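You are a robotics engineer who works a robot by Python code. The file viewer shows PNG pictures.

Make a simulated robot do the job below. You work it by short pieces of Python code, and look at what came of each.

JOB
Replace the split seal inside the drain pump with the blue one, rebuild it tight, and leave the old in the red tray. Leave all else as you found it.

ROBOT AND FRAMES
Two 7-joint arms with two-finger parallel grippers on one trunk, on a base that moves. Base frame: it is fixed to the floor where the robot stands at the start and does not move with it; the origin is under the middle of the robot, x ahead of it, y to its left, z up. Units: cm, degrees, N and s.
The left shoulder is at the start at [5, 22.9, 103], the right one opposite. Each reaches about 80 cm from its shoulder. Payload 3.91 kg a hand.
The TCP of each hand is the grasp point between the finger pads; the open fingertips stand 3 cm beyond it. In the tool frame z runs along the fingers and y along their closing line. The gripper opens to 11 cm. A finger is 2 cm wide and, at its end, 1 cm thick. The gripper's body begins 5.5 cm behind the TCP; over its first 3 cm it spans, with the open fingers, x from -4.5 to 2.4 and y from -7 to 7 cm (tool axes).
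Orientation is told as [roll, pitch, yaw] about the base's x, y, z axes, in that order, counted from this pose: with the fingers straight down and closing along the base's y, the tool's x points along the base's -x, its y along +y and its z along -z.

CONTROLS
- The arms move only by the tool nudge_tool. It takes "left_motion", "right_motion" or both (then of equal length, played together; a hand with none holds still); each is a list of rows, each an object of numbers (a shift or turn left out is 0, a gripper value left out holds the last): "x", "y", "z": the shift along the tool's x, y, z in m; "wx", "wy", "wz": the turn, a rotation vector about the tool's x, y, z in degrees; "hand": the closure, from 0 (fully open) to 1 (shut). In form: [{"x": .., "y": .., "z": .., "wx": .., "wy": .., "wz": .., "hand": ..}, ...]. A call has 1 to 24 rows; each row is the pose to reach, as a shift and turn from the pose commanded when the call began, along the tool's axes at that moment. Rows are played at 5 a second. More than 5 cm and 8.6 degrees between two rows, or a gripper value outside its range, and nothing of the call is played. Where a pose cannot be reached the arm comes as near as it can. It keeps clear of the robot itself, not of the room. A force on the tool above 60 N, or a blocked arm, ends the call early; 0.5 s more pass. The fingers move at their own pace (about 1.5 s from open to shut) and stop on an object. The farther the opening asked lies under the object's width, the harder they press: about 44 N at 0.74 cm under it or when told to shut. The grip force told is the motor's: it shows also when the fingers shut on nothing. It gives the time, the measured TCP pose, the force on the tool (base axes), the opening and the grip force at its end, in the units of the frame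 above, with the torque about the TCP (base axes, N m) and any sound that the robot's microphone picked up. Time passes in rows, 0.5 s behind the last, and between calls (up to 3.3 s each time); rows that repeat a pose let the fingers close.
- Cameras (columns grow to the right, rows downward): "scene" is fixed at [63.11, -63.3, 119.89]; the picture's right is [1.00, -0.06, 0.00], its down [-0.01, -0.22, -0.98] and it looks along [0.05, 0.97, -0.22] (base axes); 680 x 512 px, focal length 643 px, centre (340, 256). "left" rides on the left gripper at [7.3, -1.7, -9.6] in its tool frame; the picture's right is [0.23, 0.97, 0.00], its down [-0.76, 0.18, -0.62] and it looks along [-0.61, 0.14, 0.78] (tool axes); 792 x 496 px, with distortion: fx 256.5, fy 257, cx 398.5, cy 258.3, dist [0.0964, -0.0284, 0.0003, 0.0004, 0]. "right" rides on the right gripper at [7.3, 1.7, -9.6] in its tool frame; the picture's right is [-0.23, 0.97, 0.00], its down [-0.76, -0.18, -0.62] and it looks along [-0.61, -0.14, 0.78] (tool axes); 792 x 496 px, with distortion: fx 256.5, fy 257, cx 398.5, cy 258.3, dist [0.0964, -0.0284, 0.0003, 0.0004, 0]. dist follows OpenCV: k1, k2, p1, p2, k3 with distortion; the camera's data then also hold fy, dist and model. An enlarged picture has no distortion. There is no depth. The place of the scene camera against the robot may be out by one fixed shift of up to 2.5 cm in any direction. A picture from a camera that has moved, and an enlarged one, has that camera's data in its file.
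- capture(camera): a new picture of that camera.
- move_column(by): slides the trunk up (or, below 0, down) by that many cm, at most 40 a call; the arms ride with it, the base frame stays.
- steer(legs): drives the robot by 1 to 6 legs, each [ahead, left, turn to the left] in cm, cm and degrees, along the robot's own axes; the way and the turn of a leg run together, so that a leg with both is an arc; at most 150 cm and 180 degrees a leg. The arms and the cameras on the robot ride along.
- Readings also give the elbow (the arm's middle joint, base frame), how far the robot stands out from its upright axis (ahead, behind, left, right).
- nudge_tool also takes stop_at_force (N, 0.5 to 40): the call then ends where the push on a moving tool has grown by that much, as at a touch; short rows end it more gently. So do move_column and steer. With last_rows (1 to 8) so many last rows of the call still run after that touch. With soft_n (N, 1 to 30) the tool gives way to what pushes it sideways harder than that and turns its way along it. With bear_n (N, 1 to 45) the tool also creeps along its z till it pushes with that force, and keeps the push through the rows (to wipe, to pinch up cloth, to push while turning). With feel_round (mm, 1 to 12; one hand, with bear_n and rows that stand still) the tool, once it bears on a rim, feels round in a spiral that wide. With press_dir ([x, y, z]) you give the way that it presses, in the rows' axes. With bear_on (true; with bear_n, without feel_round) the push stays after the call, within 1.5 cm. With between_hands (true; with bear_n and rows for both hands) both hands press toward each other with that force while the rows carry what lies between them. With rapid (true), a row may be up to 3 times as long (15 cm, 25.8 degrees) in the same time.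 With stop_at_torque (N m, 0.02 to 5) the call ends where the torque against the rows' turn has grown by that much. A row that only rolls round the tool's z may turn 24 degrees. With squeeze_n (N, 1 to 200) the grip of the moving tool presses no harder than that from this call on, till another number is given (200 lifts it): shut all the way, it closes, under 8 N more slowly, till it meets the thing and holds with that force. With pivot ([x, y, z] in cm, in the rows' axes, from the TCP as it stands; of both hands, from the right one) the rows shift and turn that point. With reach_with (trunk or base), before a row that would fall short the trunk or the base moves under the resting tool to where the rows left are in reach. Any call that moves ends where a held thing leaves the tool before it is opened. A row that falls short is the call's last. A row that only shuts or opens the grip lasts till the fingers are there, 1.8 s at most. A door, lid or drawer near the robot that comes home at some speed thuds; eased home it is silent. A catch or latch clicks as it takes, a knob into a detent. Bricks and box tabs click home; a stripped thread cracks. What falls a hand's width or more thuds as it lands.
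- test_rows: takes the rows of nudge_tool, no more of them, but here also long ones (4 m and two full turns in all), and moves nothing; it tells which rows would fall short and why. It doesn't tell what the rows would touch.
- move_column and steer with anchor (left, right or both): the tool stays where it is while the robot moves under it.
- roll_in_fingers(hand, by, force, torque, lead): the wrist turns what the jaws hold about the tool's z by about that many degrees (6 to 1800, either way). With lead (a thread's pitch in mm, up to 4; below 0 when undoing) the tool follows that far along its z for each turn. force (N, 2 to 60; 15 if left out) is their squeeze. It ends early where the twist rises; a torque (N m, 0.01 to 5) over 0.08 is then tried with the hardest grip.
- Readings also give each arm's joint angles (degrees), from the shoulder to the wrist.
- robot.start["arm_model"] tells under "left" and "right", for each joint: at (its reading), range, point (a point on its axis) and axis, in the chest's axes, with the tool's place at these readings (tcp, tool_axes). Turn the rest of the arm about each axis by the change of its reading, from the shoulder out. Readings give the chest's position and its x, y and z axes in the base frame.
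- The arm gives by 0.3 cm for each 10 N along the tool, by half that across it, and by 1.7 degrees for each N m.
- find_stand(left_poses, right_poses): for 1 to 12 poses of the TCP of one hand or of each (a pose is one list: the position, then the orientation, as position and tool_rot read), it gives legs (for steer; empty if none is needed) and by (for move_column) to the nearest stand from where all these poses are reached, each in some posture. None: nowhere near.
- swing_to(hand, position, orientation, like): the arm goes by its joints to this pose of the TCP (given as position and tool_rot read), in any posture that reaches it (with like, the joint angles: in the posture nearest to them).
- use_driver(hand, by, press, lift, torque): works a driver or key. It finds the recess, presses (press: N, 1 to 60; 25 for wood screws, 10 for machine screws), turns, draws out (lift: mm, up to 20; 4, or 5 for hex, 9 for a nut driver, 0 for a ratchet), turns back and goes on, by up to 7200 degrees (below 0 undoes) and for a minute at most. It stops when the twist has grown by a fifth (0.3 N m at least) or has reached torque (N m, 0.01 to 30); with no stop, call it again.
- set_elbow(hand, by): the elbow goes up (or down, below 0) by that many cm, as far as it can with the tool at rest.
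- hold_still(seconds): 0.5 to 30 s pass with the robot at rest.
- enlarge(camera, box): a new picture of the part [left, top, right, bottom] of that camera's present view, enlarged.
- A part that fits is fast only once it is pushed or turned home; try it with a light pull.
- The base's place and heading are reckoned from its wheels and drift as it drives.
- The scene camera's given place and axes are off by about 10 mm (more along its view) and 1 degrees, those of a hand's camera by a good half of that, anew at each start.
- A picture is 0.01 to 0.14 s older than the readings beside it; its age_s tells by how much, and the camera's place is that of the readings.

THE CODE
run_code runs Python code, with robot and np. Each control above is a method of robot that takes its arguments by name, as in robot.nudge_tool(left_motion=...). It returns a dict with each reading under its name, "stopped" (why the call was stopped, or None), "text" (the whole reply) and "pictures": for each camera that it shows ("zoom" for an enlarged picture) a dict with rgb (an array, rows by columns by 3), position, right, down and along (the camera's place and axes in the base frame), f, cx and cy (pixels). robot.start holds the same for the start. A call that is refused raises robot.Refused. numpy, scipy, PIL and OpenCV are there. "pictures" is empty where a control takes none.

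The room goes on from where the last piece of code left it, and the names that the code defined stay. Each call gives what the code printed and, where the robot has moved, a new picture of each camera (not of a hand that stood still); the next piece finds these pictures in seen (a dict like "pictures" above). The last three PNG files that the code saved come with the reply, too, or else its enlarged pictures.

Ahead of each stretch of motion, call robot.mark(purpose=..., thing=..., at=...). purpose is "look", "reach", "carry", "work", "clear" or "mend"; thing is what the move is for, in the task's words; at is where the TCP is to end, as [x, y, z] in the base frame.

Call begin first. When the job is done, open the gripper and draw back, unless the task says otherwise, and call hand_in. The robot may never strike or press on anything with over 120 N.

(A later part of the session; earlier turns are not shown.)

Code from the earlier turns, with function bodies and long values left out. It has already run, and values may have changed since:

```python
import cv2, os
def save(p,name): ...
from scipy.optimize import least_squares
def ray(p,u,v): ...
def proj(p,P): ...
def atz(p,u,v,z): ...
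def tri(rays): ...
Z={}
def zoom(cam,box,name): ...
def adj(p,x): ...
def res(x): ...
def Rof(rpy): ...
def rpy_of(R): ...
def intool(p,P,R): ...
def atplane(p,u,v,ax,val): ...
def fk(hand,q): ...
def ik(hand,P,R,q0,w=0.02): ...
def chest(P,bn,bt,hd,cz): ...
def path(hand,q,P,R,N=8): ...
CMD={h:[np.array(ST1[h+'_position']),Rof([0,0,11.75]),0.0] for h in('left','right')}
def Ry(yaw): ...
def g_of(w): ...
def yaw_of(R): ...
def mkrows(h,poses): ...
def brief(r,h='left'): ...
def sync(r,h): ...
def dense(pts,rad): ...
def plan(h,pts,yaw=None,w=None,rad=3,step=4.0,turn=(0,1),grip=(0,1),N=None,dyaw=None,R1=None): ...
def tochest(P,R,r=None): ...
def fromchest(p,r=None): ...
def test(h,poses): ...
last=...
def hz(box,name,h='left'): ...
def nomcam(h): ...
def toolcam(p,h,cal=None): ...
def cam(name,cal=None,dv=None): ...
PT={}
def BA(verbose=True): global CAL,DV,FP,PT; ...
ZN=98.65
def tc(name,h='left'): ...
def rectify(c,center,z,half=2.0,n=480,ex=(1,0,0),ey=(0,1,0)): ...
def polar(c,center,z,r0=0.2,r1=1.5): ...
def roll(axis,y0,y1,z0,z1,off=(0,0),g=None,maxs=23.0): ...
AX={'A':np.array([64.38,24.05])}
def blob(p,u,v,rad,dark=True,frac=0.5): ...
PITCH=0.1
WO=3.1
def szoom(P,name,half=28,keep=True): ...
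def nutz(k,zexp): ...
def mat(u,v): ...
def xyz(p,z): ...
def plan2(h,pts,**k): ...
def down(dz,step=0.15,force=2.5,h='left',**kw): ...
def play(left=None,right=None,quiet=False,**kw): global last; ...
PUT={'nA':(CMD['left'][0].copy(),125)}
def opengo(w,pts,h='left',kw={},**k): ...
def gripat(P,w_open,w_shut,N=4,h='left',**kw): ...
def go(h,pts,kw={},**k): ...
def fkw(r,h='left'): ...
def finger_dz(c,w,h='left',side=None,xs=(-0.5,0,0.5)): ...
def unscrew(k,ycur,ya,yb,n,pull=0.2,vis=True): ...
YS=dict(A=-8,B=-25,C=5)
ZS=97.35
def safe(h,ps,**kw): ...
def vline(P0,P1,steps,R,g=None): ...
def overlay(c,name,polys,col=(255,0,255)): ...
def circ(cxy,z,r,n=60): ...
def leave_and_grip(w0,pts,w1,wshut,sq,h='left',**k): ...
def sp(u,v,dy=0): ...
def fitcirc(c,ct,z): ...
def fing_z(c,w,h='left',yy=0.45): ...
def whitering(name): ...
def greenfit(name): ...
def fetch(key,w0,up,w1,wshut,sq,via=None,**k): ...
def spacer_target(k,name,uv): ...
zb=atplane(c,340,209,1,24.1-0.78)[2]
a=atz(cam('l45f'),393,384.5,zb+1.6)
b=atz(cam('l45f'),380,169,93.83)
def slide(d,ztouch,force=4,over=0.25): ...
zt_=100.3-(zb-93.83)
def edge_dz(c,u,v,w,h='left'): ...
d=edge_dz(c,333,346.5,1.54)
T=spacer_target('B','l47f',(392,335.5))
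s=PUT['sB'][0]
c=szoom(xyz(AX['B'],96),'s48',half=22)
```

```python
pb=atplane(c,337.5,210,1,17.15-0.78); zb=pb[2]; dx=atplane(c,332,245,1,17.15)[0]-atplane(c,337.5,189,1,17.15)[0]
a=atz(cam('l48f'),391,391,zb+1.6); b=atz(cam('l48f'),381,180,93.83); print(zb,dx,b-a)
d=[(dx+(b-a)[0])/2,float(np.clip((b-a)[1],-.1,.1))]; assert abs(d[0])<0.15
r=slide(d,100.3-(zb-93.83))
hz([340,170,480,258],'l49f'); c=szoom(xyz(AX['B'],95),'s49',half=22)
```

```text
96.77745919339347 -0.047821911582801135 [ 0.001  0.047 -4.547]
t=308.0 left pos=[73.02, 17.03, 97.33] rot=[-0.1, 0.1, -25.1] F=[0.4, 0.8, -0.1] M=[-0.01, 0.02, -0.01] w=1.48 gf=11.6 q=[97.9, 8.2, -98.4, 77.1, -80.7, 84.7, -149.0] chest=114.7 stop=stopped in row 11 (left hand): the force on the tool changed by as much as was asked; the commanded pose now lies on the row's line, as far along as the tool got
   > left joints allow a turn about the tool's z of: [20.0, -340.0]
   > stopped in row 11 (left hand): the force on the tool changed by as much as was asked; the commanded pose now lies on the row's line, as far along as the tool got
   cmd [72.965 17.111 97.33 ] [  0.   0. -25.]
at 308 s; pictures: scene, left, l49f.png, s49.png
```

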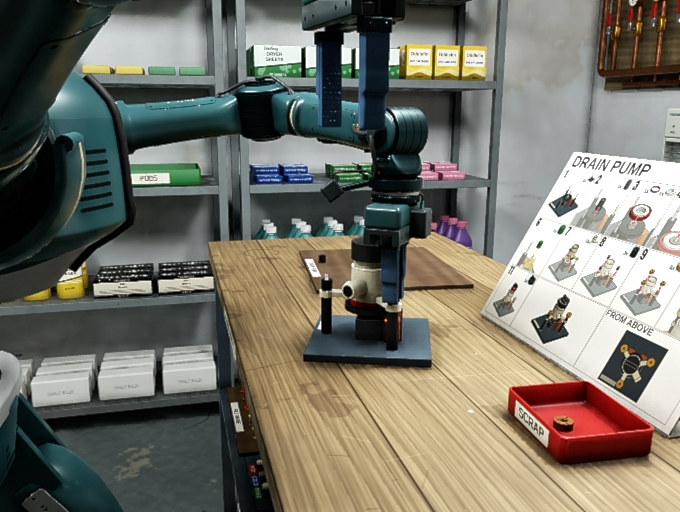

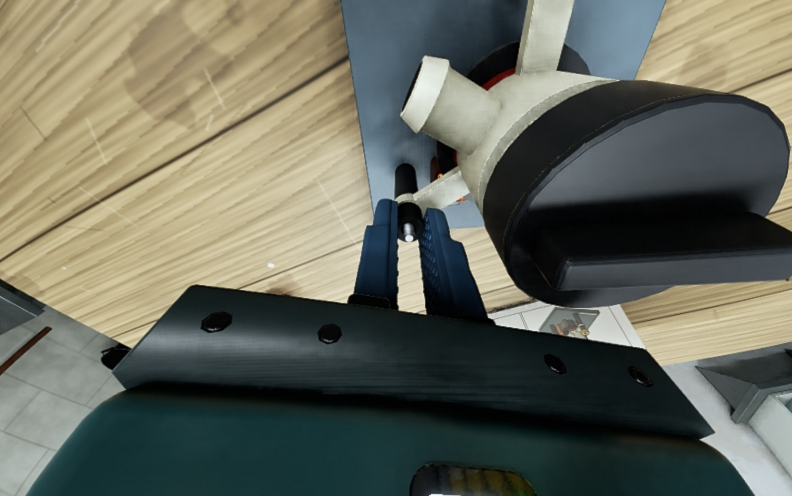

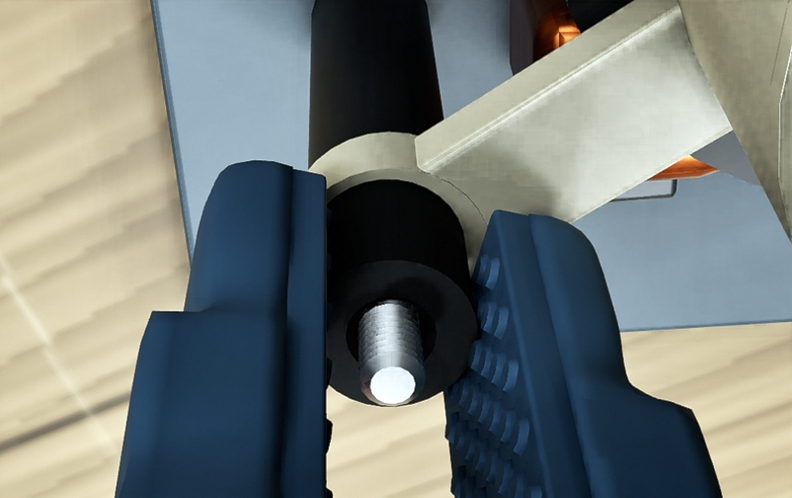

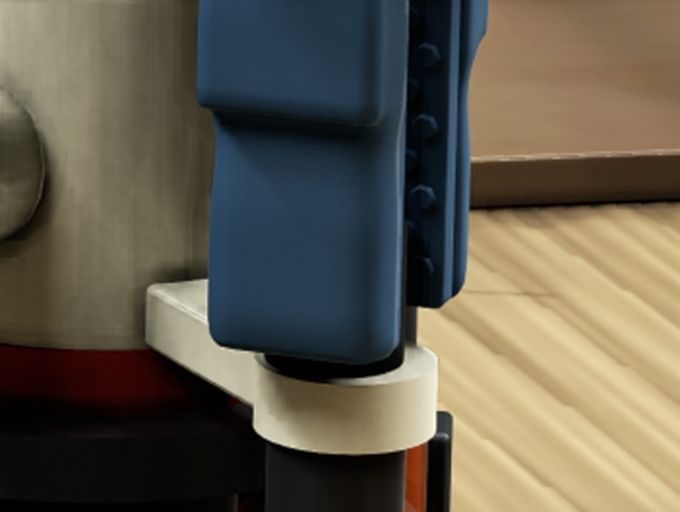

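```python
d=edge_dz(c,292,356,1.48); print(d); CMD['left'][0][2]+=d*0.7
robot.mark(purpose="reach", thing="third spacer on the mat", at=PUT['sC'][0].tolist())
r=fetch('sC',2.8,108.6,2.8,0.6,15,via=[70.8,33,108.6],turn=(0.15,0.85),rad=3,step=4.6)
hz([340,170,480,258],'l50f')
```

```text
0.012
21 rows
t=314.1 left pos=[64.72, 69.91, 90.15] rot=[0.1, 0.0, 39.8] F=[0.0, -0.3, -0.3] M=[0.04, -0.01, 0.02] w=1.48 gf=12.8 q=[91.5, 60.4, -104.0, 59.5, -83.0, 79.5, -153.6] chest=114.55 stop=None
   > left joints allow a turn about the tool's z of: [10.0, -320.0]
   cmd [64.608 69.924 90.39 ] [ 0.  0. 40.]
at 314 s; pictures: scene, left, l50f.png
```

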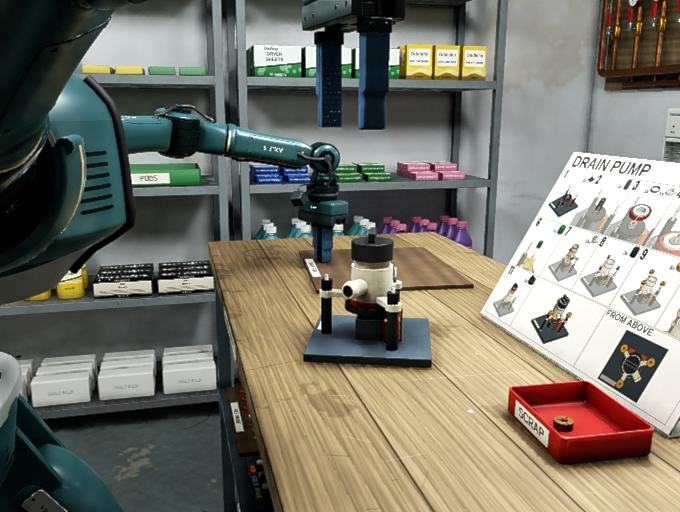

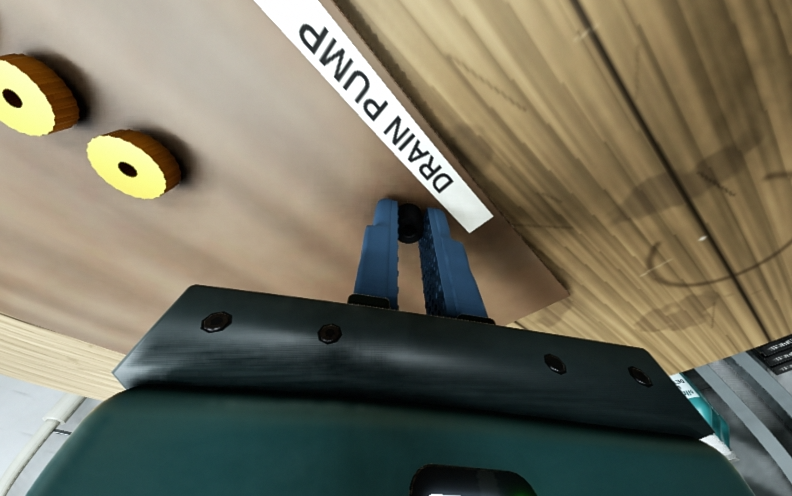

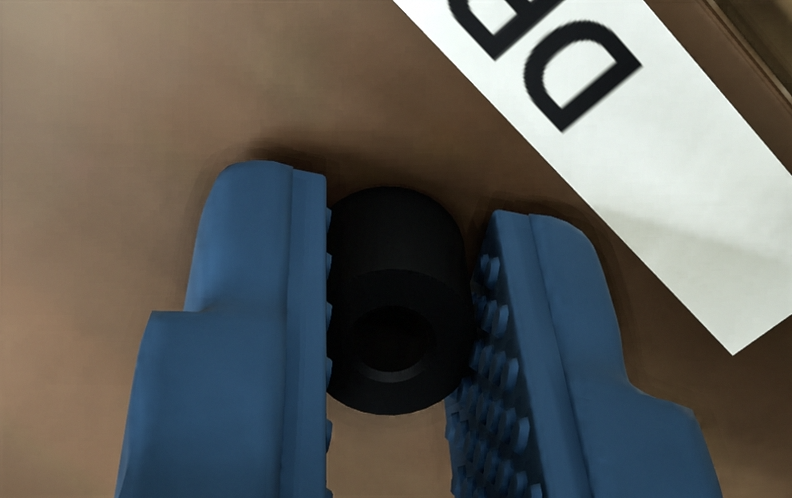

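```python
T=spacer_target('C','l50f',(391.5,344)); s=PUT['sC'][0]
robot.mark(purpose="carry", thing="third spacer, onto the far stud", at=xyz(T,ZS).tolist())
r=safe('left',plan('left',[xyz(s,96.5),[74,40,104],xyz(T,104),xyz(T,100.3)],yaw=YS['C'],turn=(0.12,0.85),rad=2.5,step=4.2))
hz([340,160,480,248],'l51f'); c=szoom(xyz(AX['C'],96),'s51',half=22)
```

```text
spacer in tool [-0.045  0.016  1.93 ] stud [74.743 27.947] target [74.7   27.927]
t=317.7 left pos=[74.66, 27.94, 100.25] rot=[-0.1, 0.0, 5.0] F=[0.4, 0.4, -0.2] M=[0.01, -0.01, 0.03] w=1.48 gf=12.4 q=[100.6, 21.3, -97.9, 78.1, -79.5, 88.1, -130.9] chest=114.58 stop=None
   > left joints allow a turn about the tool's z of: [40.0, -310.0]
   cmd [ 74.7    27.927 100.3  ] [0. 0. 5.]
at 318 s; pictures: scene, left, l51f.png, s51.png
```

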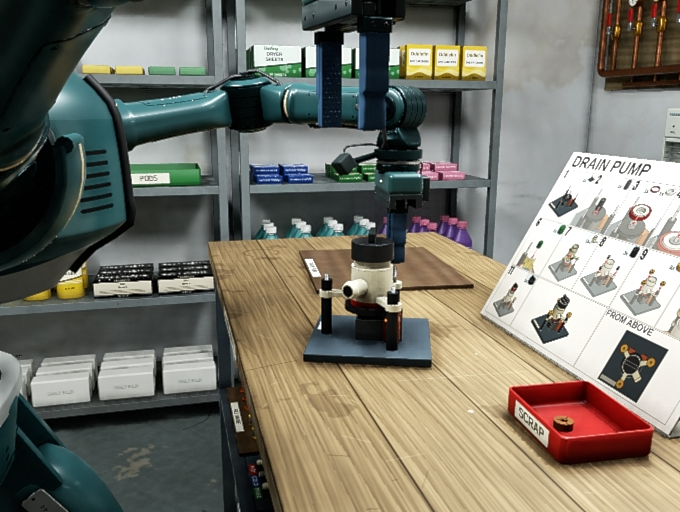

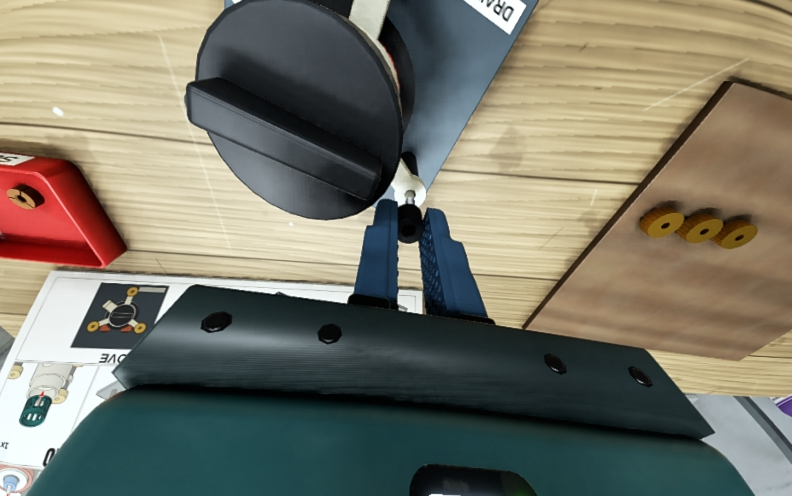

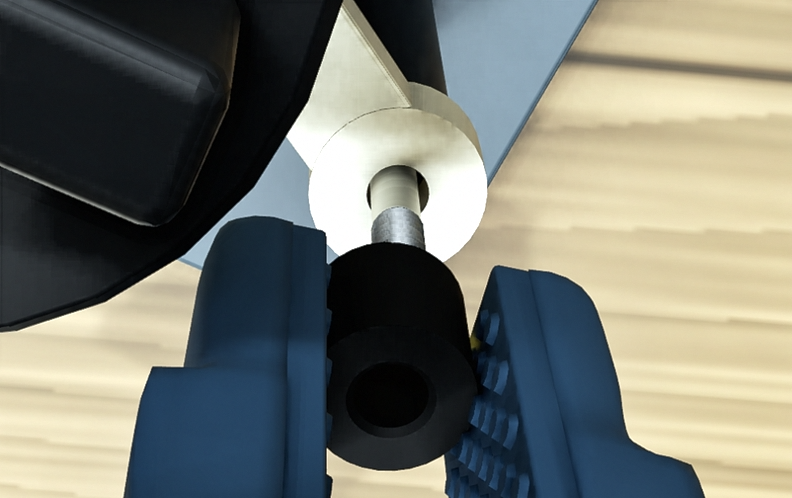

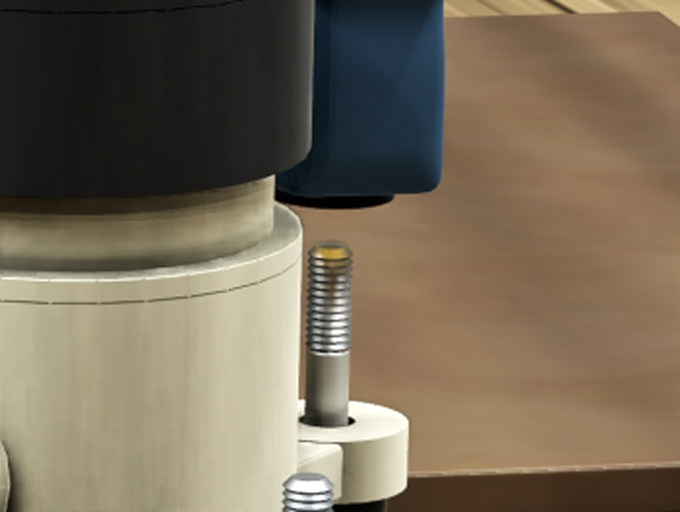

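```python
zb=atplane(c,333,209,1,28.05-0.78)[2]; dx=atplane(c,331,244,1,28.05)[0]-(atplane(c,395,196,1,28.05)[0]-0.78)
a=atz(cam('l51f'),391,399.5,zb+1.6); b=atz(cam('l51f'),394.5,189,93.83); print(zb,dx,b-a)
d=[(dx+(b-a)[0])/2,float(np.clip((b-a)[1],-.2,.2))]; assert abs(d[0])<0.15
r=slide(d,100.3-(zb-93.83))
hz([340,170,480,258],'l52f'); c=szoom(xyz(AX['C'],95),'s52',half=22)
```

```text
96.8051367969157 -0.023596855712625597 [-0.035  0.205 -4.575]
t=319.2 left pos=[74.8, 28.09, 99.37] rot=[-0.1, 0.0, 5.0] F=[-1.6, -0.9, -0.3] M=[-0.03, -0.02, 0.0] w=1.48 gf=12.4 q=[99.7, 21.7, -98.2, 78.1, -80.2, 87.3, -131.2] chest=114.58 stop=stopped in row 5 (left hand): the force on the tool changed by as much as was asked; the commanded pose now lies on the row's line, as far along as the tool got
   > left joints allow a turn about the tool's z of: [40.0, -310.0]
   > stopped in row 5 (left hand): the force on the tool changed by as much as was asked; the commanded pose now lies on the row's line, as far along as the tool got
   cmd [74.67  28.127 99.367] [0. 0. 5.]
at 319 s; pictures: scene, left, l52f.png, s52.png
```

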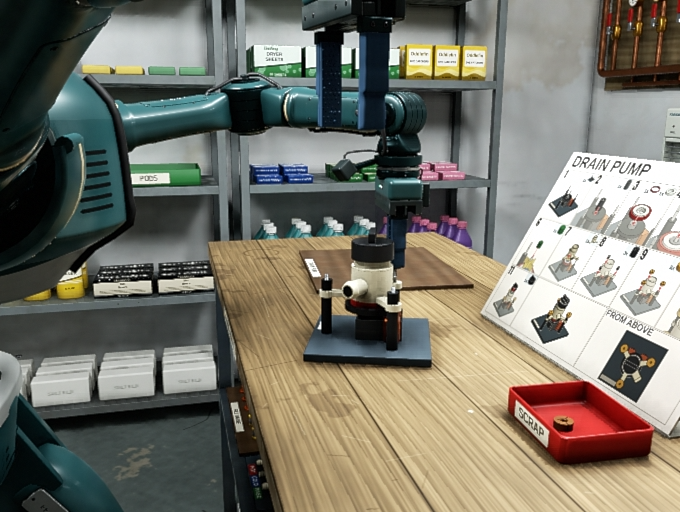

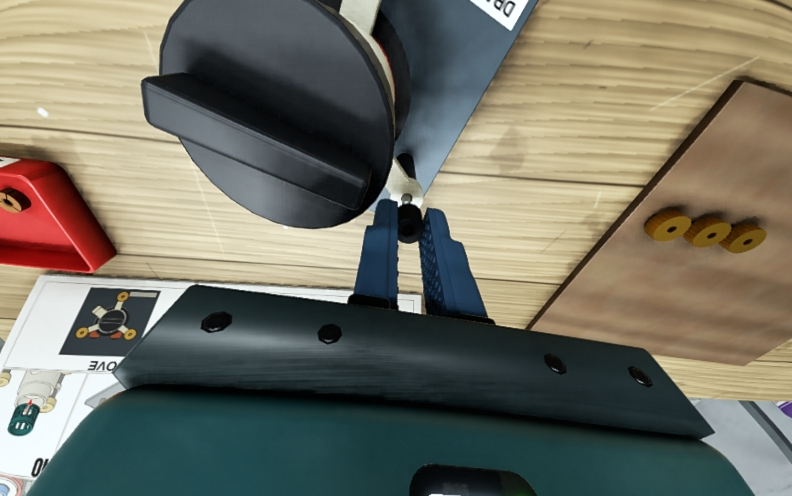

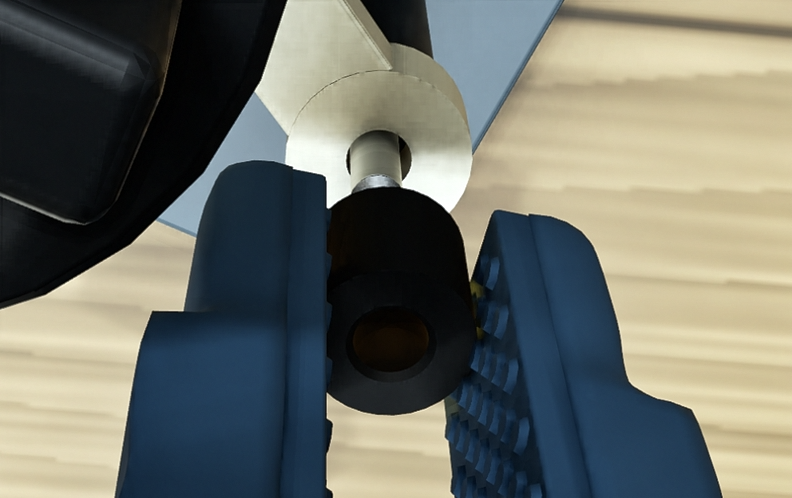

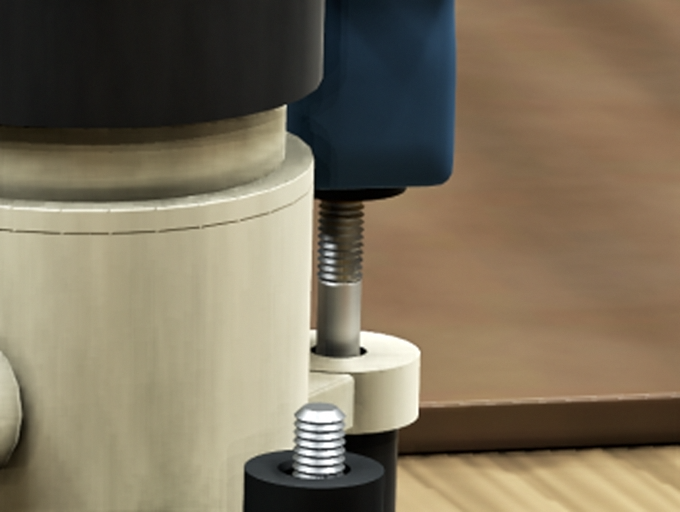

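```python
zb=atplane(c,345,201,1,28.05-0.78)[2]
a=atz(cam('l52f'),391,344,zb+1.6); b=atz(cam('l52f'),376,154,93.83); print(zb,b-a)
P0=CMD['left'][0].copy(); R=CMD['left'][1]; P1_=P0+[-0.03,-0.05,-0.1]; zt_=P0[2]-(zb-93.83)
r=play(left=[(P1_,R,None)]+vline(P1_,xyz(P1_,zt_-0.25),[.25,.35,.45,.4,.3,.2,.15,.1],R),stop_at_force=5)
hz([340,170,480,258],'l53f'); c=szoom(xyz(AX['C'],95),'s53',half=22)
```

```text
96.00063234530202 [-0.063 -0.055 -3.771]
t=321.2 left pos=[74.67, 28.01, 97.16] rot=[-0.1, -0.1, 5.0] F=[0.1, -0.3, 3.4] M=[0.01, 0.02, 0.01] w=1.48 gf=13.2 q=[97.7, 21.7, -99.1, 78.8, -81.8, 85.2, -130.7] chest=114.59 stop=None
   > left joints allow a turn about the tool's z of: [40.0, -320.0]
   cmd [74.64  28.077 96.947] [0. 0. 5.]
at 321 s; pictures: scene, left, l53f.png, s53.png
```

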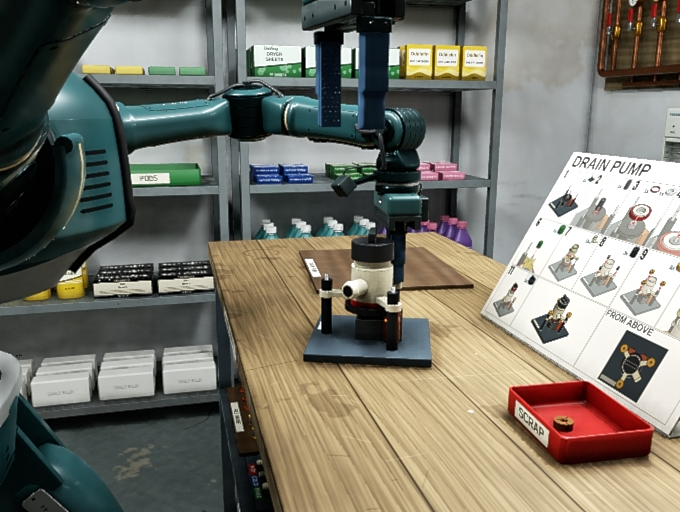

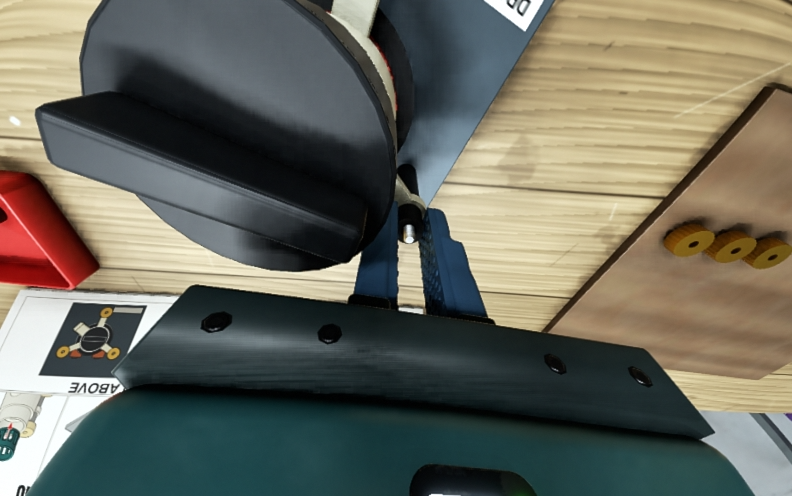

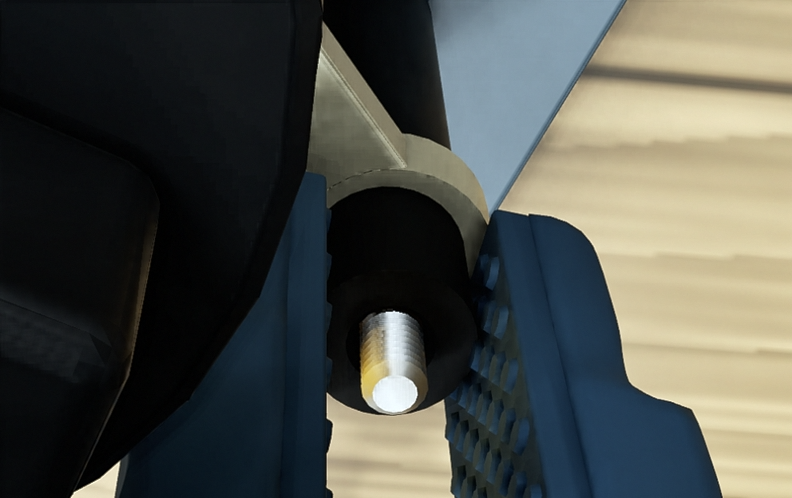

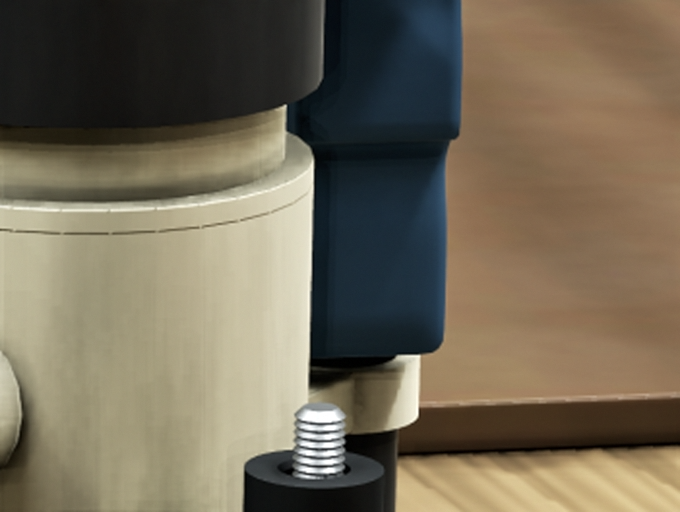

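```python
d=edge_dz(c,367,354,1.48); print(d); CMD['left'][0][2]+=(d-0.17)*0.7
for k in('nA','nB','nC'): PUT[k][0][2]=90.09
robot.mark(purpose="reach", thing="first thumb nut on the mat", at=PUT['nC'][0].tolist())
P0=CMD['left'][0].copy(); P=PUT['nC'][0]
r=leave_and_grip(2.8,[xyz(P0,104),[75.3,38,103],xyz(P,96),P],3.8,1.6,25,dyaw=132,turn=(0.13,0.92),rad=2.5,step=4.6)
hz([340,170,480,258],'l54f'); b=blob(Z['l54f'],390,345,(45,38)); print(b,atplane(tc('l54f'),*b,2,1.8))
```

```text
0.256
26 rows
Traceback (most recent call last):
  File "code101", line 6, in <module>
    r=leave_and_grip(2.8,[xyz(P0,104),[75.3,38,103],xyz(P,96),P],3.8,1.6,25,dyaw=132,turn=(0.13,0.92),rad=2.5,step=4.6)
  File "code53", line 6, in leave_and_grip
    print(len(ps),'rows'); return safe(h,ps,**({'squeeze_n':sq} if sq else {}))
                                  ~~~~^^^^^^^^^^^^^^^^^^^^^^^^^^^^^^^^^^^^^^^^^
  File "code51", line 4, in safe
    assert len(ps)<=24,len(ps)
           ^^^^^^^^^^^
AssertionError: 26
at 321 s; pictures: none, as the robot has not moved
```

```python
r=leave_and_grip(2.8,[xyz(P0,104),[75.3,38,103],xyz(P,96),P],3.8,1.6,25,dyaw=120,turn=(0.11,0.95),rad=2.5,step=4.6)
hz([340,170,480,258],'l54f'); b=blob(Z['l54f'],390,345,(45,38)); print(b,atplane(tc('l54f'),*b,2,1.8))
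```

```text
23 rows
t=327.4 left pos=[73.47, 52.56, 89.92] rot=[0.3, 0.0, 124.9] F=[1.7, -0.7, 0.4] M=[0.01, -0.01, -0.01] w=2.58 gf=21.7 q=[92.7, 43.4, -106.8, 67.7, -82.2, 77.2, -43.8] chest=114.91 stop=None
   > left joints allow a turn about the tool's z of: [120.0, -220.0]
   cmd [73.353 52.613 90.09 ] [  0.   0. 125.]
(np.float64(385.0782094395666), np.float64(350.77304607251745)) [-0.049 -0.049  1.8  ]
at 327 s; pictures: scene, left, l54f.png
```

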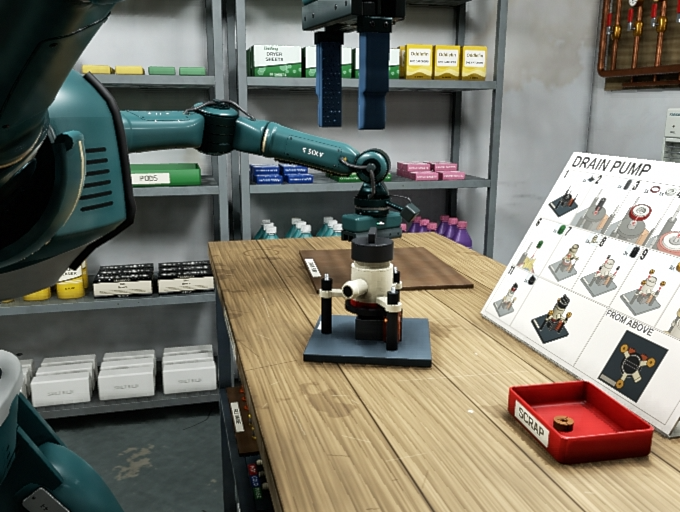

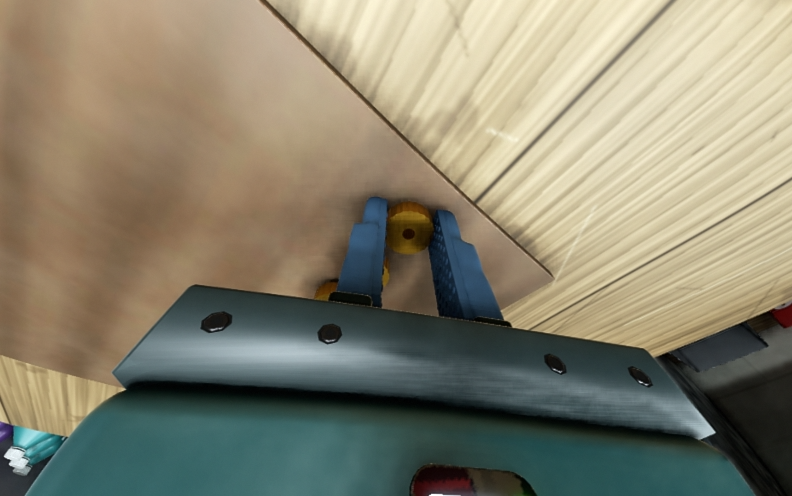

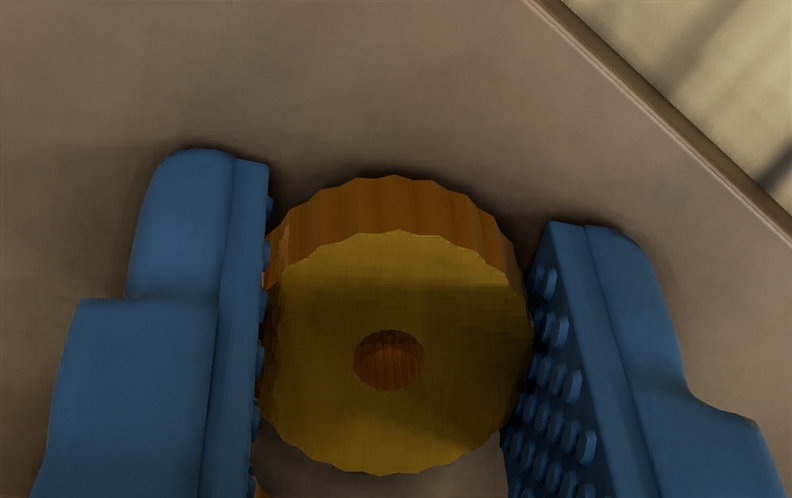

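```python
print(atplane(tc('l54f'),389,360,2,1.8),atplane(tc('l54f'),389,360,2,1.7))
AX['C']=np.array([74.66,28.04]); Y0=285; off=np.array([-0.1,-0.02,0]); T=AX['C']-(Ry(Y0)@off)[:2]; P=CMD['left'][0].copy()
robot.mark(purpose="carry", thing="first thumb nut, onto the far stud", at=xyz(T,99.05).tolist())
ps=plan('left',[xyz(P,96.5),[75.5,38,103.5],xyz(T,103.5),xyz(T,100.1)],dyaw=160,turn=(0.0,1.0),rad=2.5,step=4.6); print(len(ps)); print([np.round(p[0][2]-P[2],1) for p in ps[:4]])
r=safe('left',ps)
hz([340,160,480,248],'l55f'); c=szoom(xyz(AX['C'],96.5),'s55',half=24)
```

```text
[-0.14   0.011  1.8  ] [-0.077 -0.008  1.7  ]
23
[np.float64(0.3), np.float64(1.1), np.float64(2.5), np.float64(4.2)]
t=332.3 left pos=[74.8, 28.09, 99.99] rot=[0.0, 0.3, -74.8] F=[0.4, 0.9, -0.4] M=[-0.03, -0.02, 0.04] w=2.58 gf=21.5 q=[109.9, 18.9, -113.0, 77.7, -67.9, 79.1, 146.2] chest=114.52 stop=None
   > left joints allow a turn about the tool's z of: [320.0, -30.0]
   cmd [ 74.653  28.142 100.1  ] [  0.   0. -75.]
at 332 s; pictures: scene, left, l55f.png, s55.png
```

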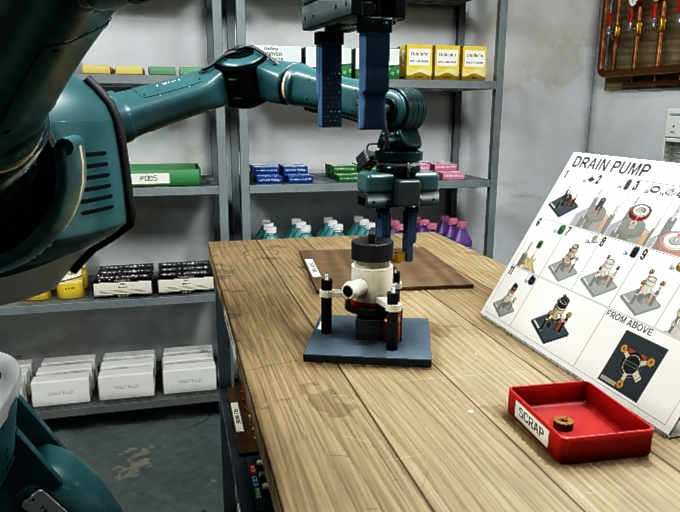

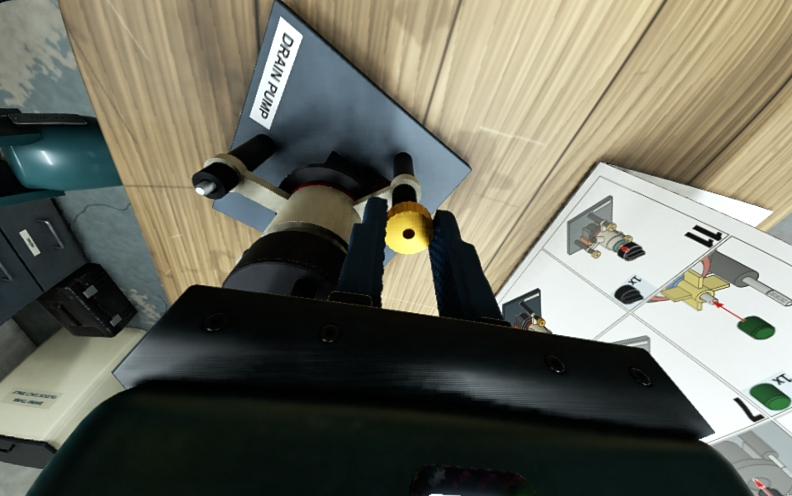

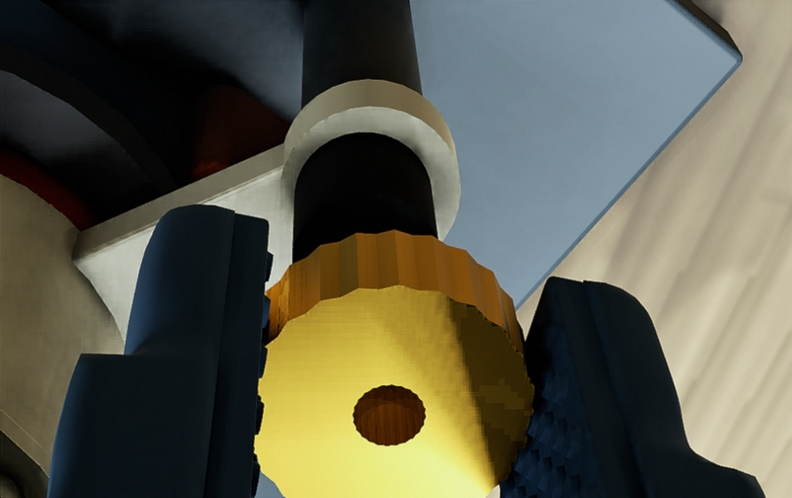

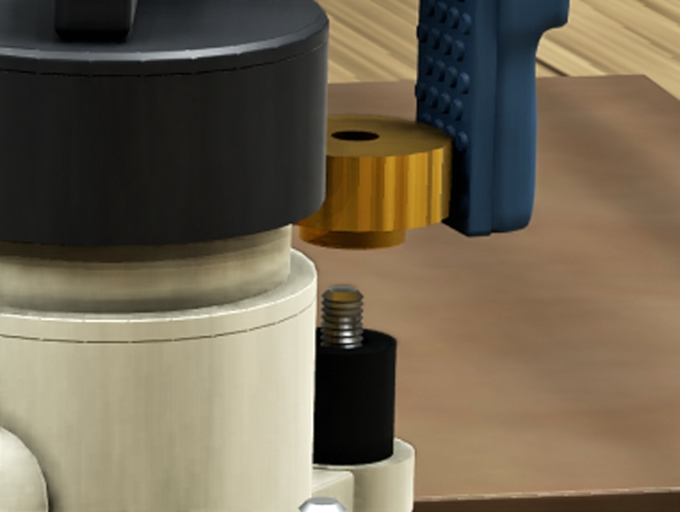

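```python
def darkarc(name,z,guess,r0=0.78,span=65):
    """centre of a black spacer's foot from its near edge against the white lug"""
    h=cam(name); g=h['rgb'].astype(np.float32).sum(2); a0=np.arctan2(*(h['position'][:2]-guess)[::-1]); Q=[]
    for a in a0+np.radians(np.linspace(-span,span,27)):
        rs=np.linspace(r0-0.3,r0+0.22,105); P=np.c_[guess[0]+rs*np.cos(a),guess[1]+rs*np.sin(a),0*rs+z]; uv=proj(h,P).astype(np.float32)
        v=cv2.remap(g,uv[:,0][None],uv[:,1][None],cv2.INTER_LINEAR)[0]; gr=np.convolve(v,[1,1,0,-1,-1],'same'); gr[:3]=gr[-3:]=0
        if gr.max()>60: Q.append(P[gr.argmax(),:2])
    Q=np.array(Q); f=least_squares(lambda x:np.hypot(*(Q-x).T)-r0,guess,loss='soft_l1',f_scale=0.01); return f.x,len(Q),float(np.abs(f.fun).mean())
nt=atplane(c,355,135.5,1,28.05); st_=atplane(c,343,290,1,28.05); dzf=fing_z(c,2.58); print(nt,st_,dzf,'spacer x',atplane(c,397,400,1,28.05)[0]-0.78)
dz=dzf[np.argmax([(Ry(Y0)@[0,s_,0])[0] for s_ in(-1,1)])]; print(dz)
a=atz(cam('l55f'),389.5,415.5,nt[2]-dz); b=darkarc('l55f',93.83-dz,AX['C']); print(a,b,b[0]-a[:2])
print('in tool',Ry(Y0).T@(a-CMD['left'][0]))
print('check on earlier picture',darkarc('l13f',93.83,AX['C']),atz(cam('l13f'),390,345,96.86))
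```

```text
[74.693 28.05  98.321] [74.577 28.05  96.123] [0.21, -0.1] spacer x 74.59005844762173
-0.1
[74.661 28.081 98.421] (array([74.502, 28.059]), 27, 0.0026829291051522373) [-0.159 -0.022]
in tool [-0.061 -0.008  1.679]
check on earlier picture (array([74.658, 27.992]), 27, 0.0028847755389636103) [74.647 27.988 96.86 ]
at 332 s; pictures: none, as the robot has not moved
```

```python
print('fk-cmd',fkw(last)[0]-CMD['left'][0])
CMD['left'][0][2]-=0.1; OFF=np.array([-0.061,-0.008]); HN=1.68   # nut top lies HN under the TCP
P0=CMD['left'][0].copy(); R=CMD['left'][1]; P1_=P0+[-0.13,-0.02,-0.25]
r=play(left=[(P1_,R,None)]+vline(P1_,xyz(P1_,97.24+HN-0.25),[.2,.2,.2,.15,.15,.1,.1],R),stop_at_force=4)
print('fk-cmd',fkw(last)[0]-CMD['left'][0])
hz([340,170,480,258],'l56f'); c=szoom(xyz(AX['C'],96.5),'s56',half=24); print(fing_z(c,2.58))
```

```text
fk-cmd [ 0.168 -0.064  0.286]
t=334.5 left pos=[74.63, 28.1, 98.94] rot=[0.1, 0.2, -74.9] F=[-0.1, 0.0, 0.4] M=[-0.01, -0.04, -0.02] w=2.56 gf=26.2 q=[109.1, 19.2, -113.5, 78.5, -68.7, 77.9, 146.6] chest=114.52 stop=stopped in row 8 (left hand): the force on the tool changed by as much as was asked; the commanded pose now lies on the row's line, as far along as the tool got
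   > left joints allow a turn about the tool's z of: [320.0, -40.0]
   > stopped in row 8 (left hand): the force on the tool changed by as much as was asked; the commanded pose now lies on the row's line, as far along as the tool got
   cmd [74.523 28.122 98.94 ] [  0.   0. -75.]
fk-cmd [0.167 0.045 0.401]
[0.01, 0.01]
at 335 s; pictures: scene, left, l56f.png, s56.png
```

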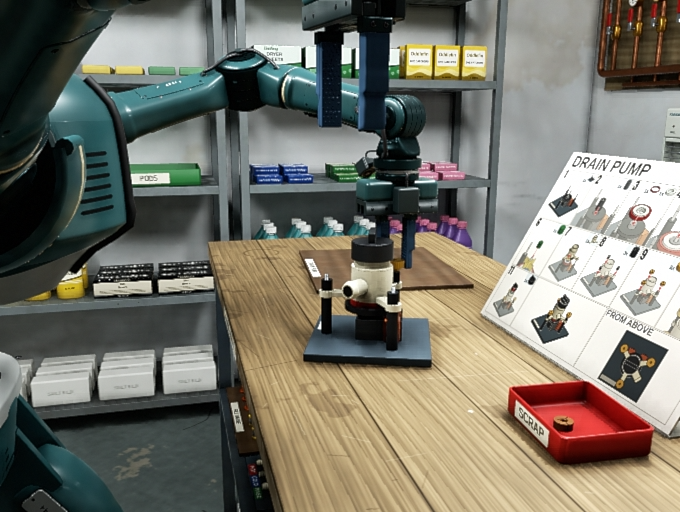

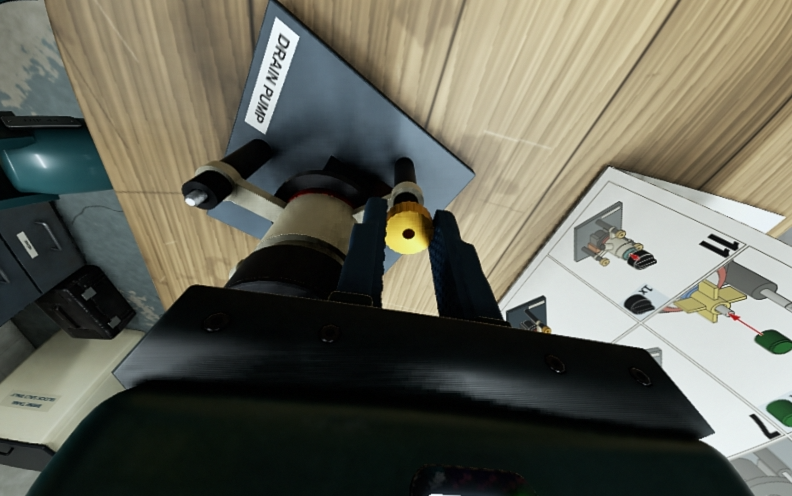

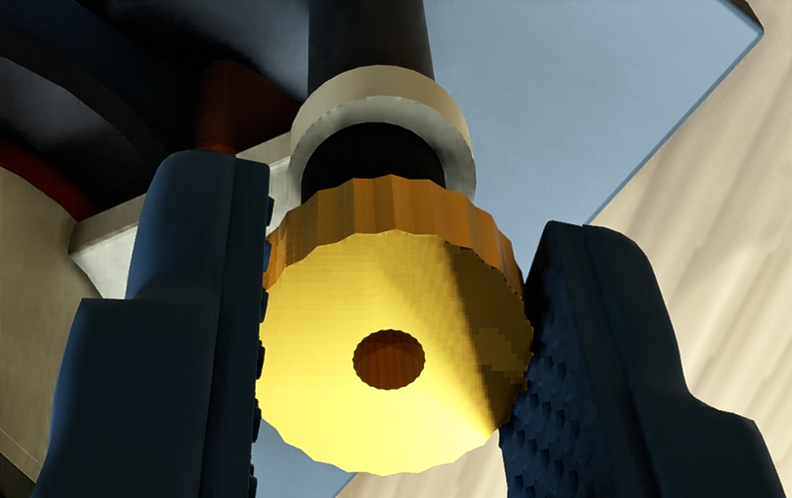

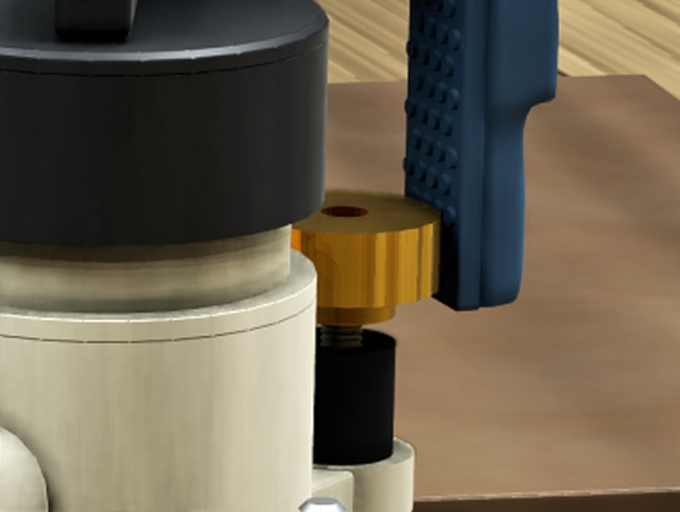

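```python
print('nut top',atplane(c,344,211.5,1,28.05))
AXc={'C':(CMD['left'][0]+CMD['left'][1]@np.r_[OFF,0])[:2]}; print(AXc)
robot.mark(purpose="work", thing="first thumb nut, screwed down on the far stud", at=xyz(AXc['C'],ZN).tolist())
z=CMD['left'][0][2]
ps=roll(AXc['C'],285,-18,z-0.08,z-0.08-0.1,off=OFF)
r=play(left=ps,stop_at_torque=0.15)
hz([340,170,480,258],'l57f'); c=szoom(xyz(AX['C'],96.5),'s57',half=24)
```

```text
nut top [74.565 28.05  97.243]
{'C': array([74.531, 28.061])}
t=337.9 left pos=[74.6, 28.02, 98.81] rot=[0.0, -0.2, -18.2] F=[1.4, -0.8, 1.5] M=[-0.03, 0.0, 0.03] w=2.56 gf=25.9 q=[97.7, 22.1, -95.3, 78.7, -82.5, 88.9, -153.7] chest=114.15 stop=None
   > left joints allow a turn about the tool's z of: [10.0, -330.0]
   cmd [74.476 28.087 98.76 ] [  0.   0. -18.]
at 338 s; pictures: scene, left, l57f.png, s57.png
```

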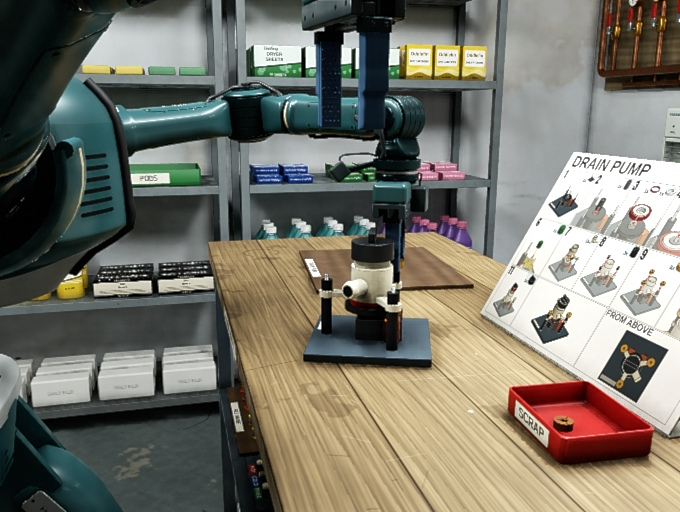

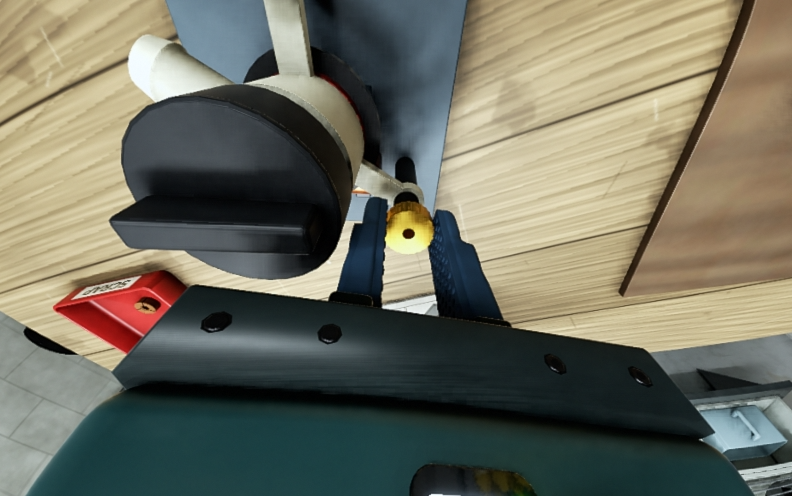

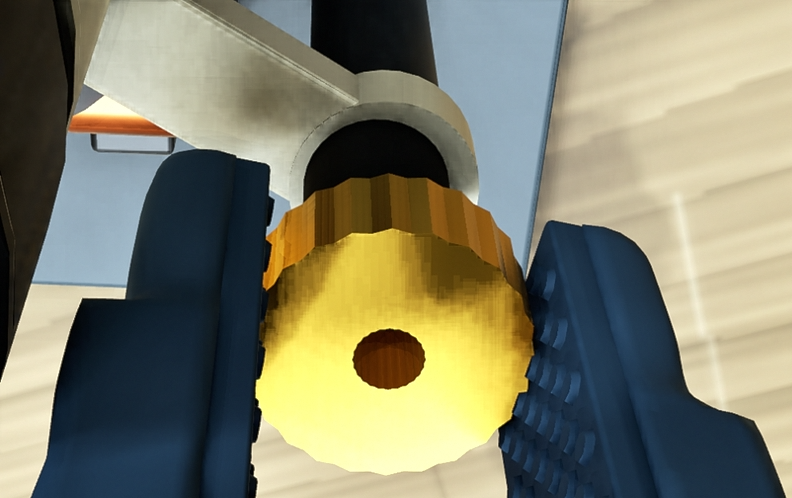

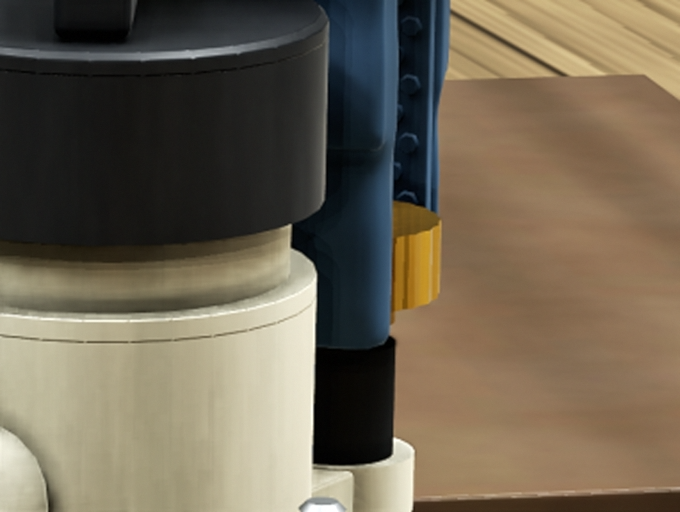

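```python
def nut_top(k,zexp,keep=True):
    P=np.array([PT[k][0],PT[k][1],zexp]); c=szoom(P,'nz',half=24,keep=keep); u,v=proj(c,P)[0]; u=int(round(u+(-2 if k!='A' else 0)))
    col=c['rgb'][:,u-6:u+7].astype(float).sum(2).mean(1); v0=int(v)-14; vm=v0+int(np.convolve(col,np.ones(5)/5,'same')[v0:v0+29].argmin())
    seg=col[vm-10:vm+11]; hi=np.median(np.r_[seg[:3],seg[-3:]]); lo=seg.min(); w=np.clip(((hi-seg)/(hi-lo)-0.25)/0.3,0,1)
    vc=(w*np.arange(vm-10,vm+11)).sum()/w.sum(); return float(atplane(c,u,vc,1,PT[k][1])[2])
def back(k,ycur,ya,ztop):
    P,R,_=CMD['left']; z=ztop+1.77
    ps=[(P,R,g_of(WO))]+roll(P[:2],ycur,ya,P[2],z,g=g_of(WO)); n=len(ps)
    ps=[(np.r_[p[0][:2]+(AXc[k]-P[:2])*min(i/4,1),p[0][2]],p[1],p[2]) for i,p in enumerate(ps)]
    ps+=[(ps[-1][0],ps[-1][1],g_of(1.6))]
    r=play(left=ps,quiet=True,stop_at_torque=0.3)
    if r['stopped']: brief(r); raise RuntimeError('stopped')
    return r
NT={'C':97.16}
def screw(k,ya,yb,n):
    for i in range(n):
        r=back(k,yb,ya,NT[k]); f0=np.array(r['left_contact_force']); zt=nut_top(k,NT[k]); print(k,'top',round(zt,3),'expected',round(NT[k],3),'F grip',f0,end=' ')
        if abs(zt-NT[k])>0.04: print('unexpected'); return False
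        NT[k]=zt; left_=(zt-PT[k][2])/PITCH*360
        if left_<(ya-yb)+70: print('left',round(left_)); return True
        z=CMD['left'][0][2]; r=play(left=roll(AXc[k],ya,yb,z,z-PITCH*(ya-yb)/360-0.02),quiet=True,stop_at_torque=0.15)
        f=np.array(r['left_contact_force']); print('end F',f,'M',r['left_moment'],'t',r['clock'])
        if r['stopped']: brief(r); return False
        NT[k]-=PITCH*(ya-yb)/360; AXc[k]=AXc[k]+np.clip((f[:2]+f0[:2])*0.008,-.05,.05)
    return False
AXc['C']+=np.array([0.02,-0.01])
ok=screw('C',285,-18,4); print(ok,NT,AXc)
```

```text
C top 97.16 expected 97.16 F grip [2.3 0.1 0.8] end F [ 2.3 -0.5  0.3] M [-0.04, 0.02, 0.03] t 345.8
C top 97.076 expected 97.076 F grip [ 0.3 -0.6  0.5] end F [-0.2 -0.5 -0.1] M [0.05, 0.0, 0.02] t 353.8
C top 96.994 expected 96.992 F grip [-0.1 -0.6  0.5] end F [-0.6  0.   0.8] M [-0.01, 0.02, -0.01] t 361.8
C top 96.913 expected 96.91 F grip [ 0.3  0.1 -0.1] left 240
True {'C': 96.91307338941182} {'C': array([74.583, 28.034])}
at 366 s; pictures: scene, left, nz.png
```

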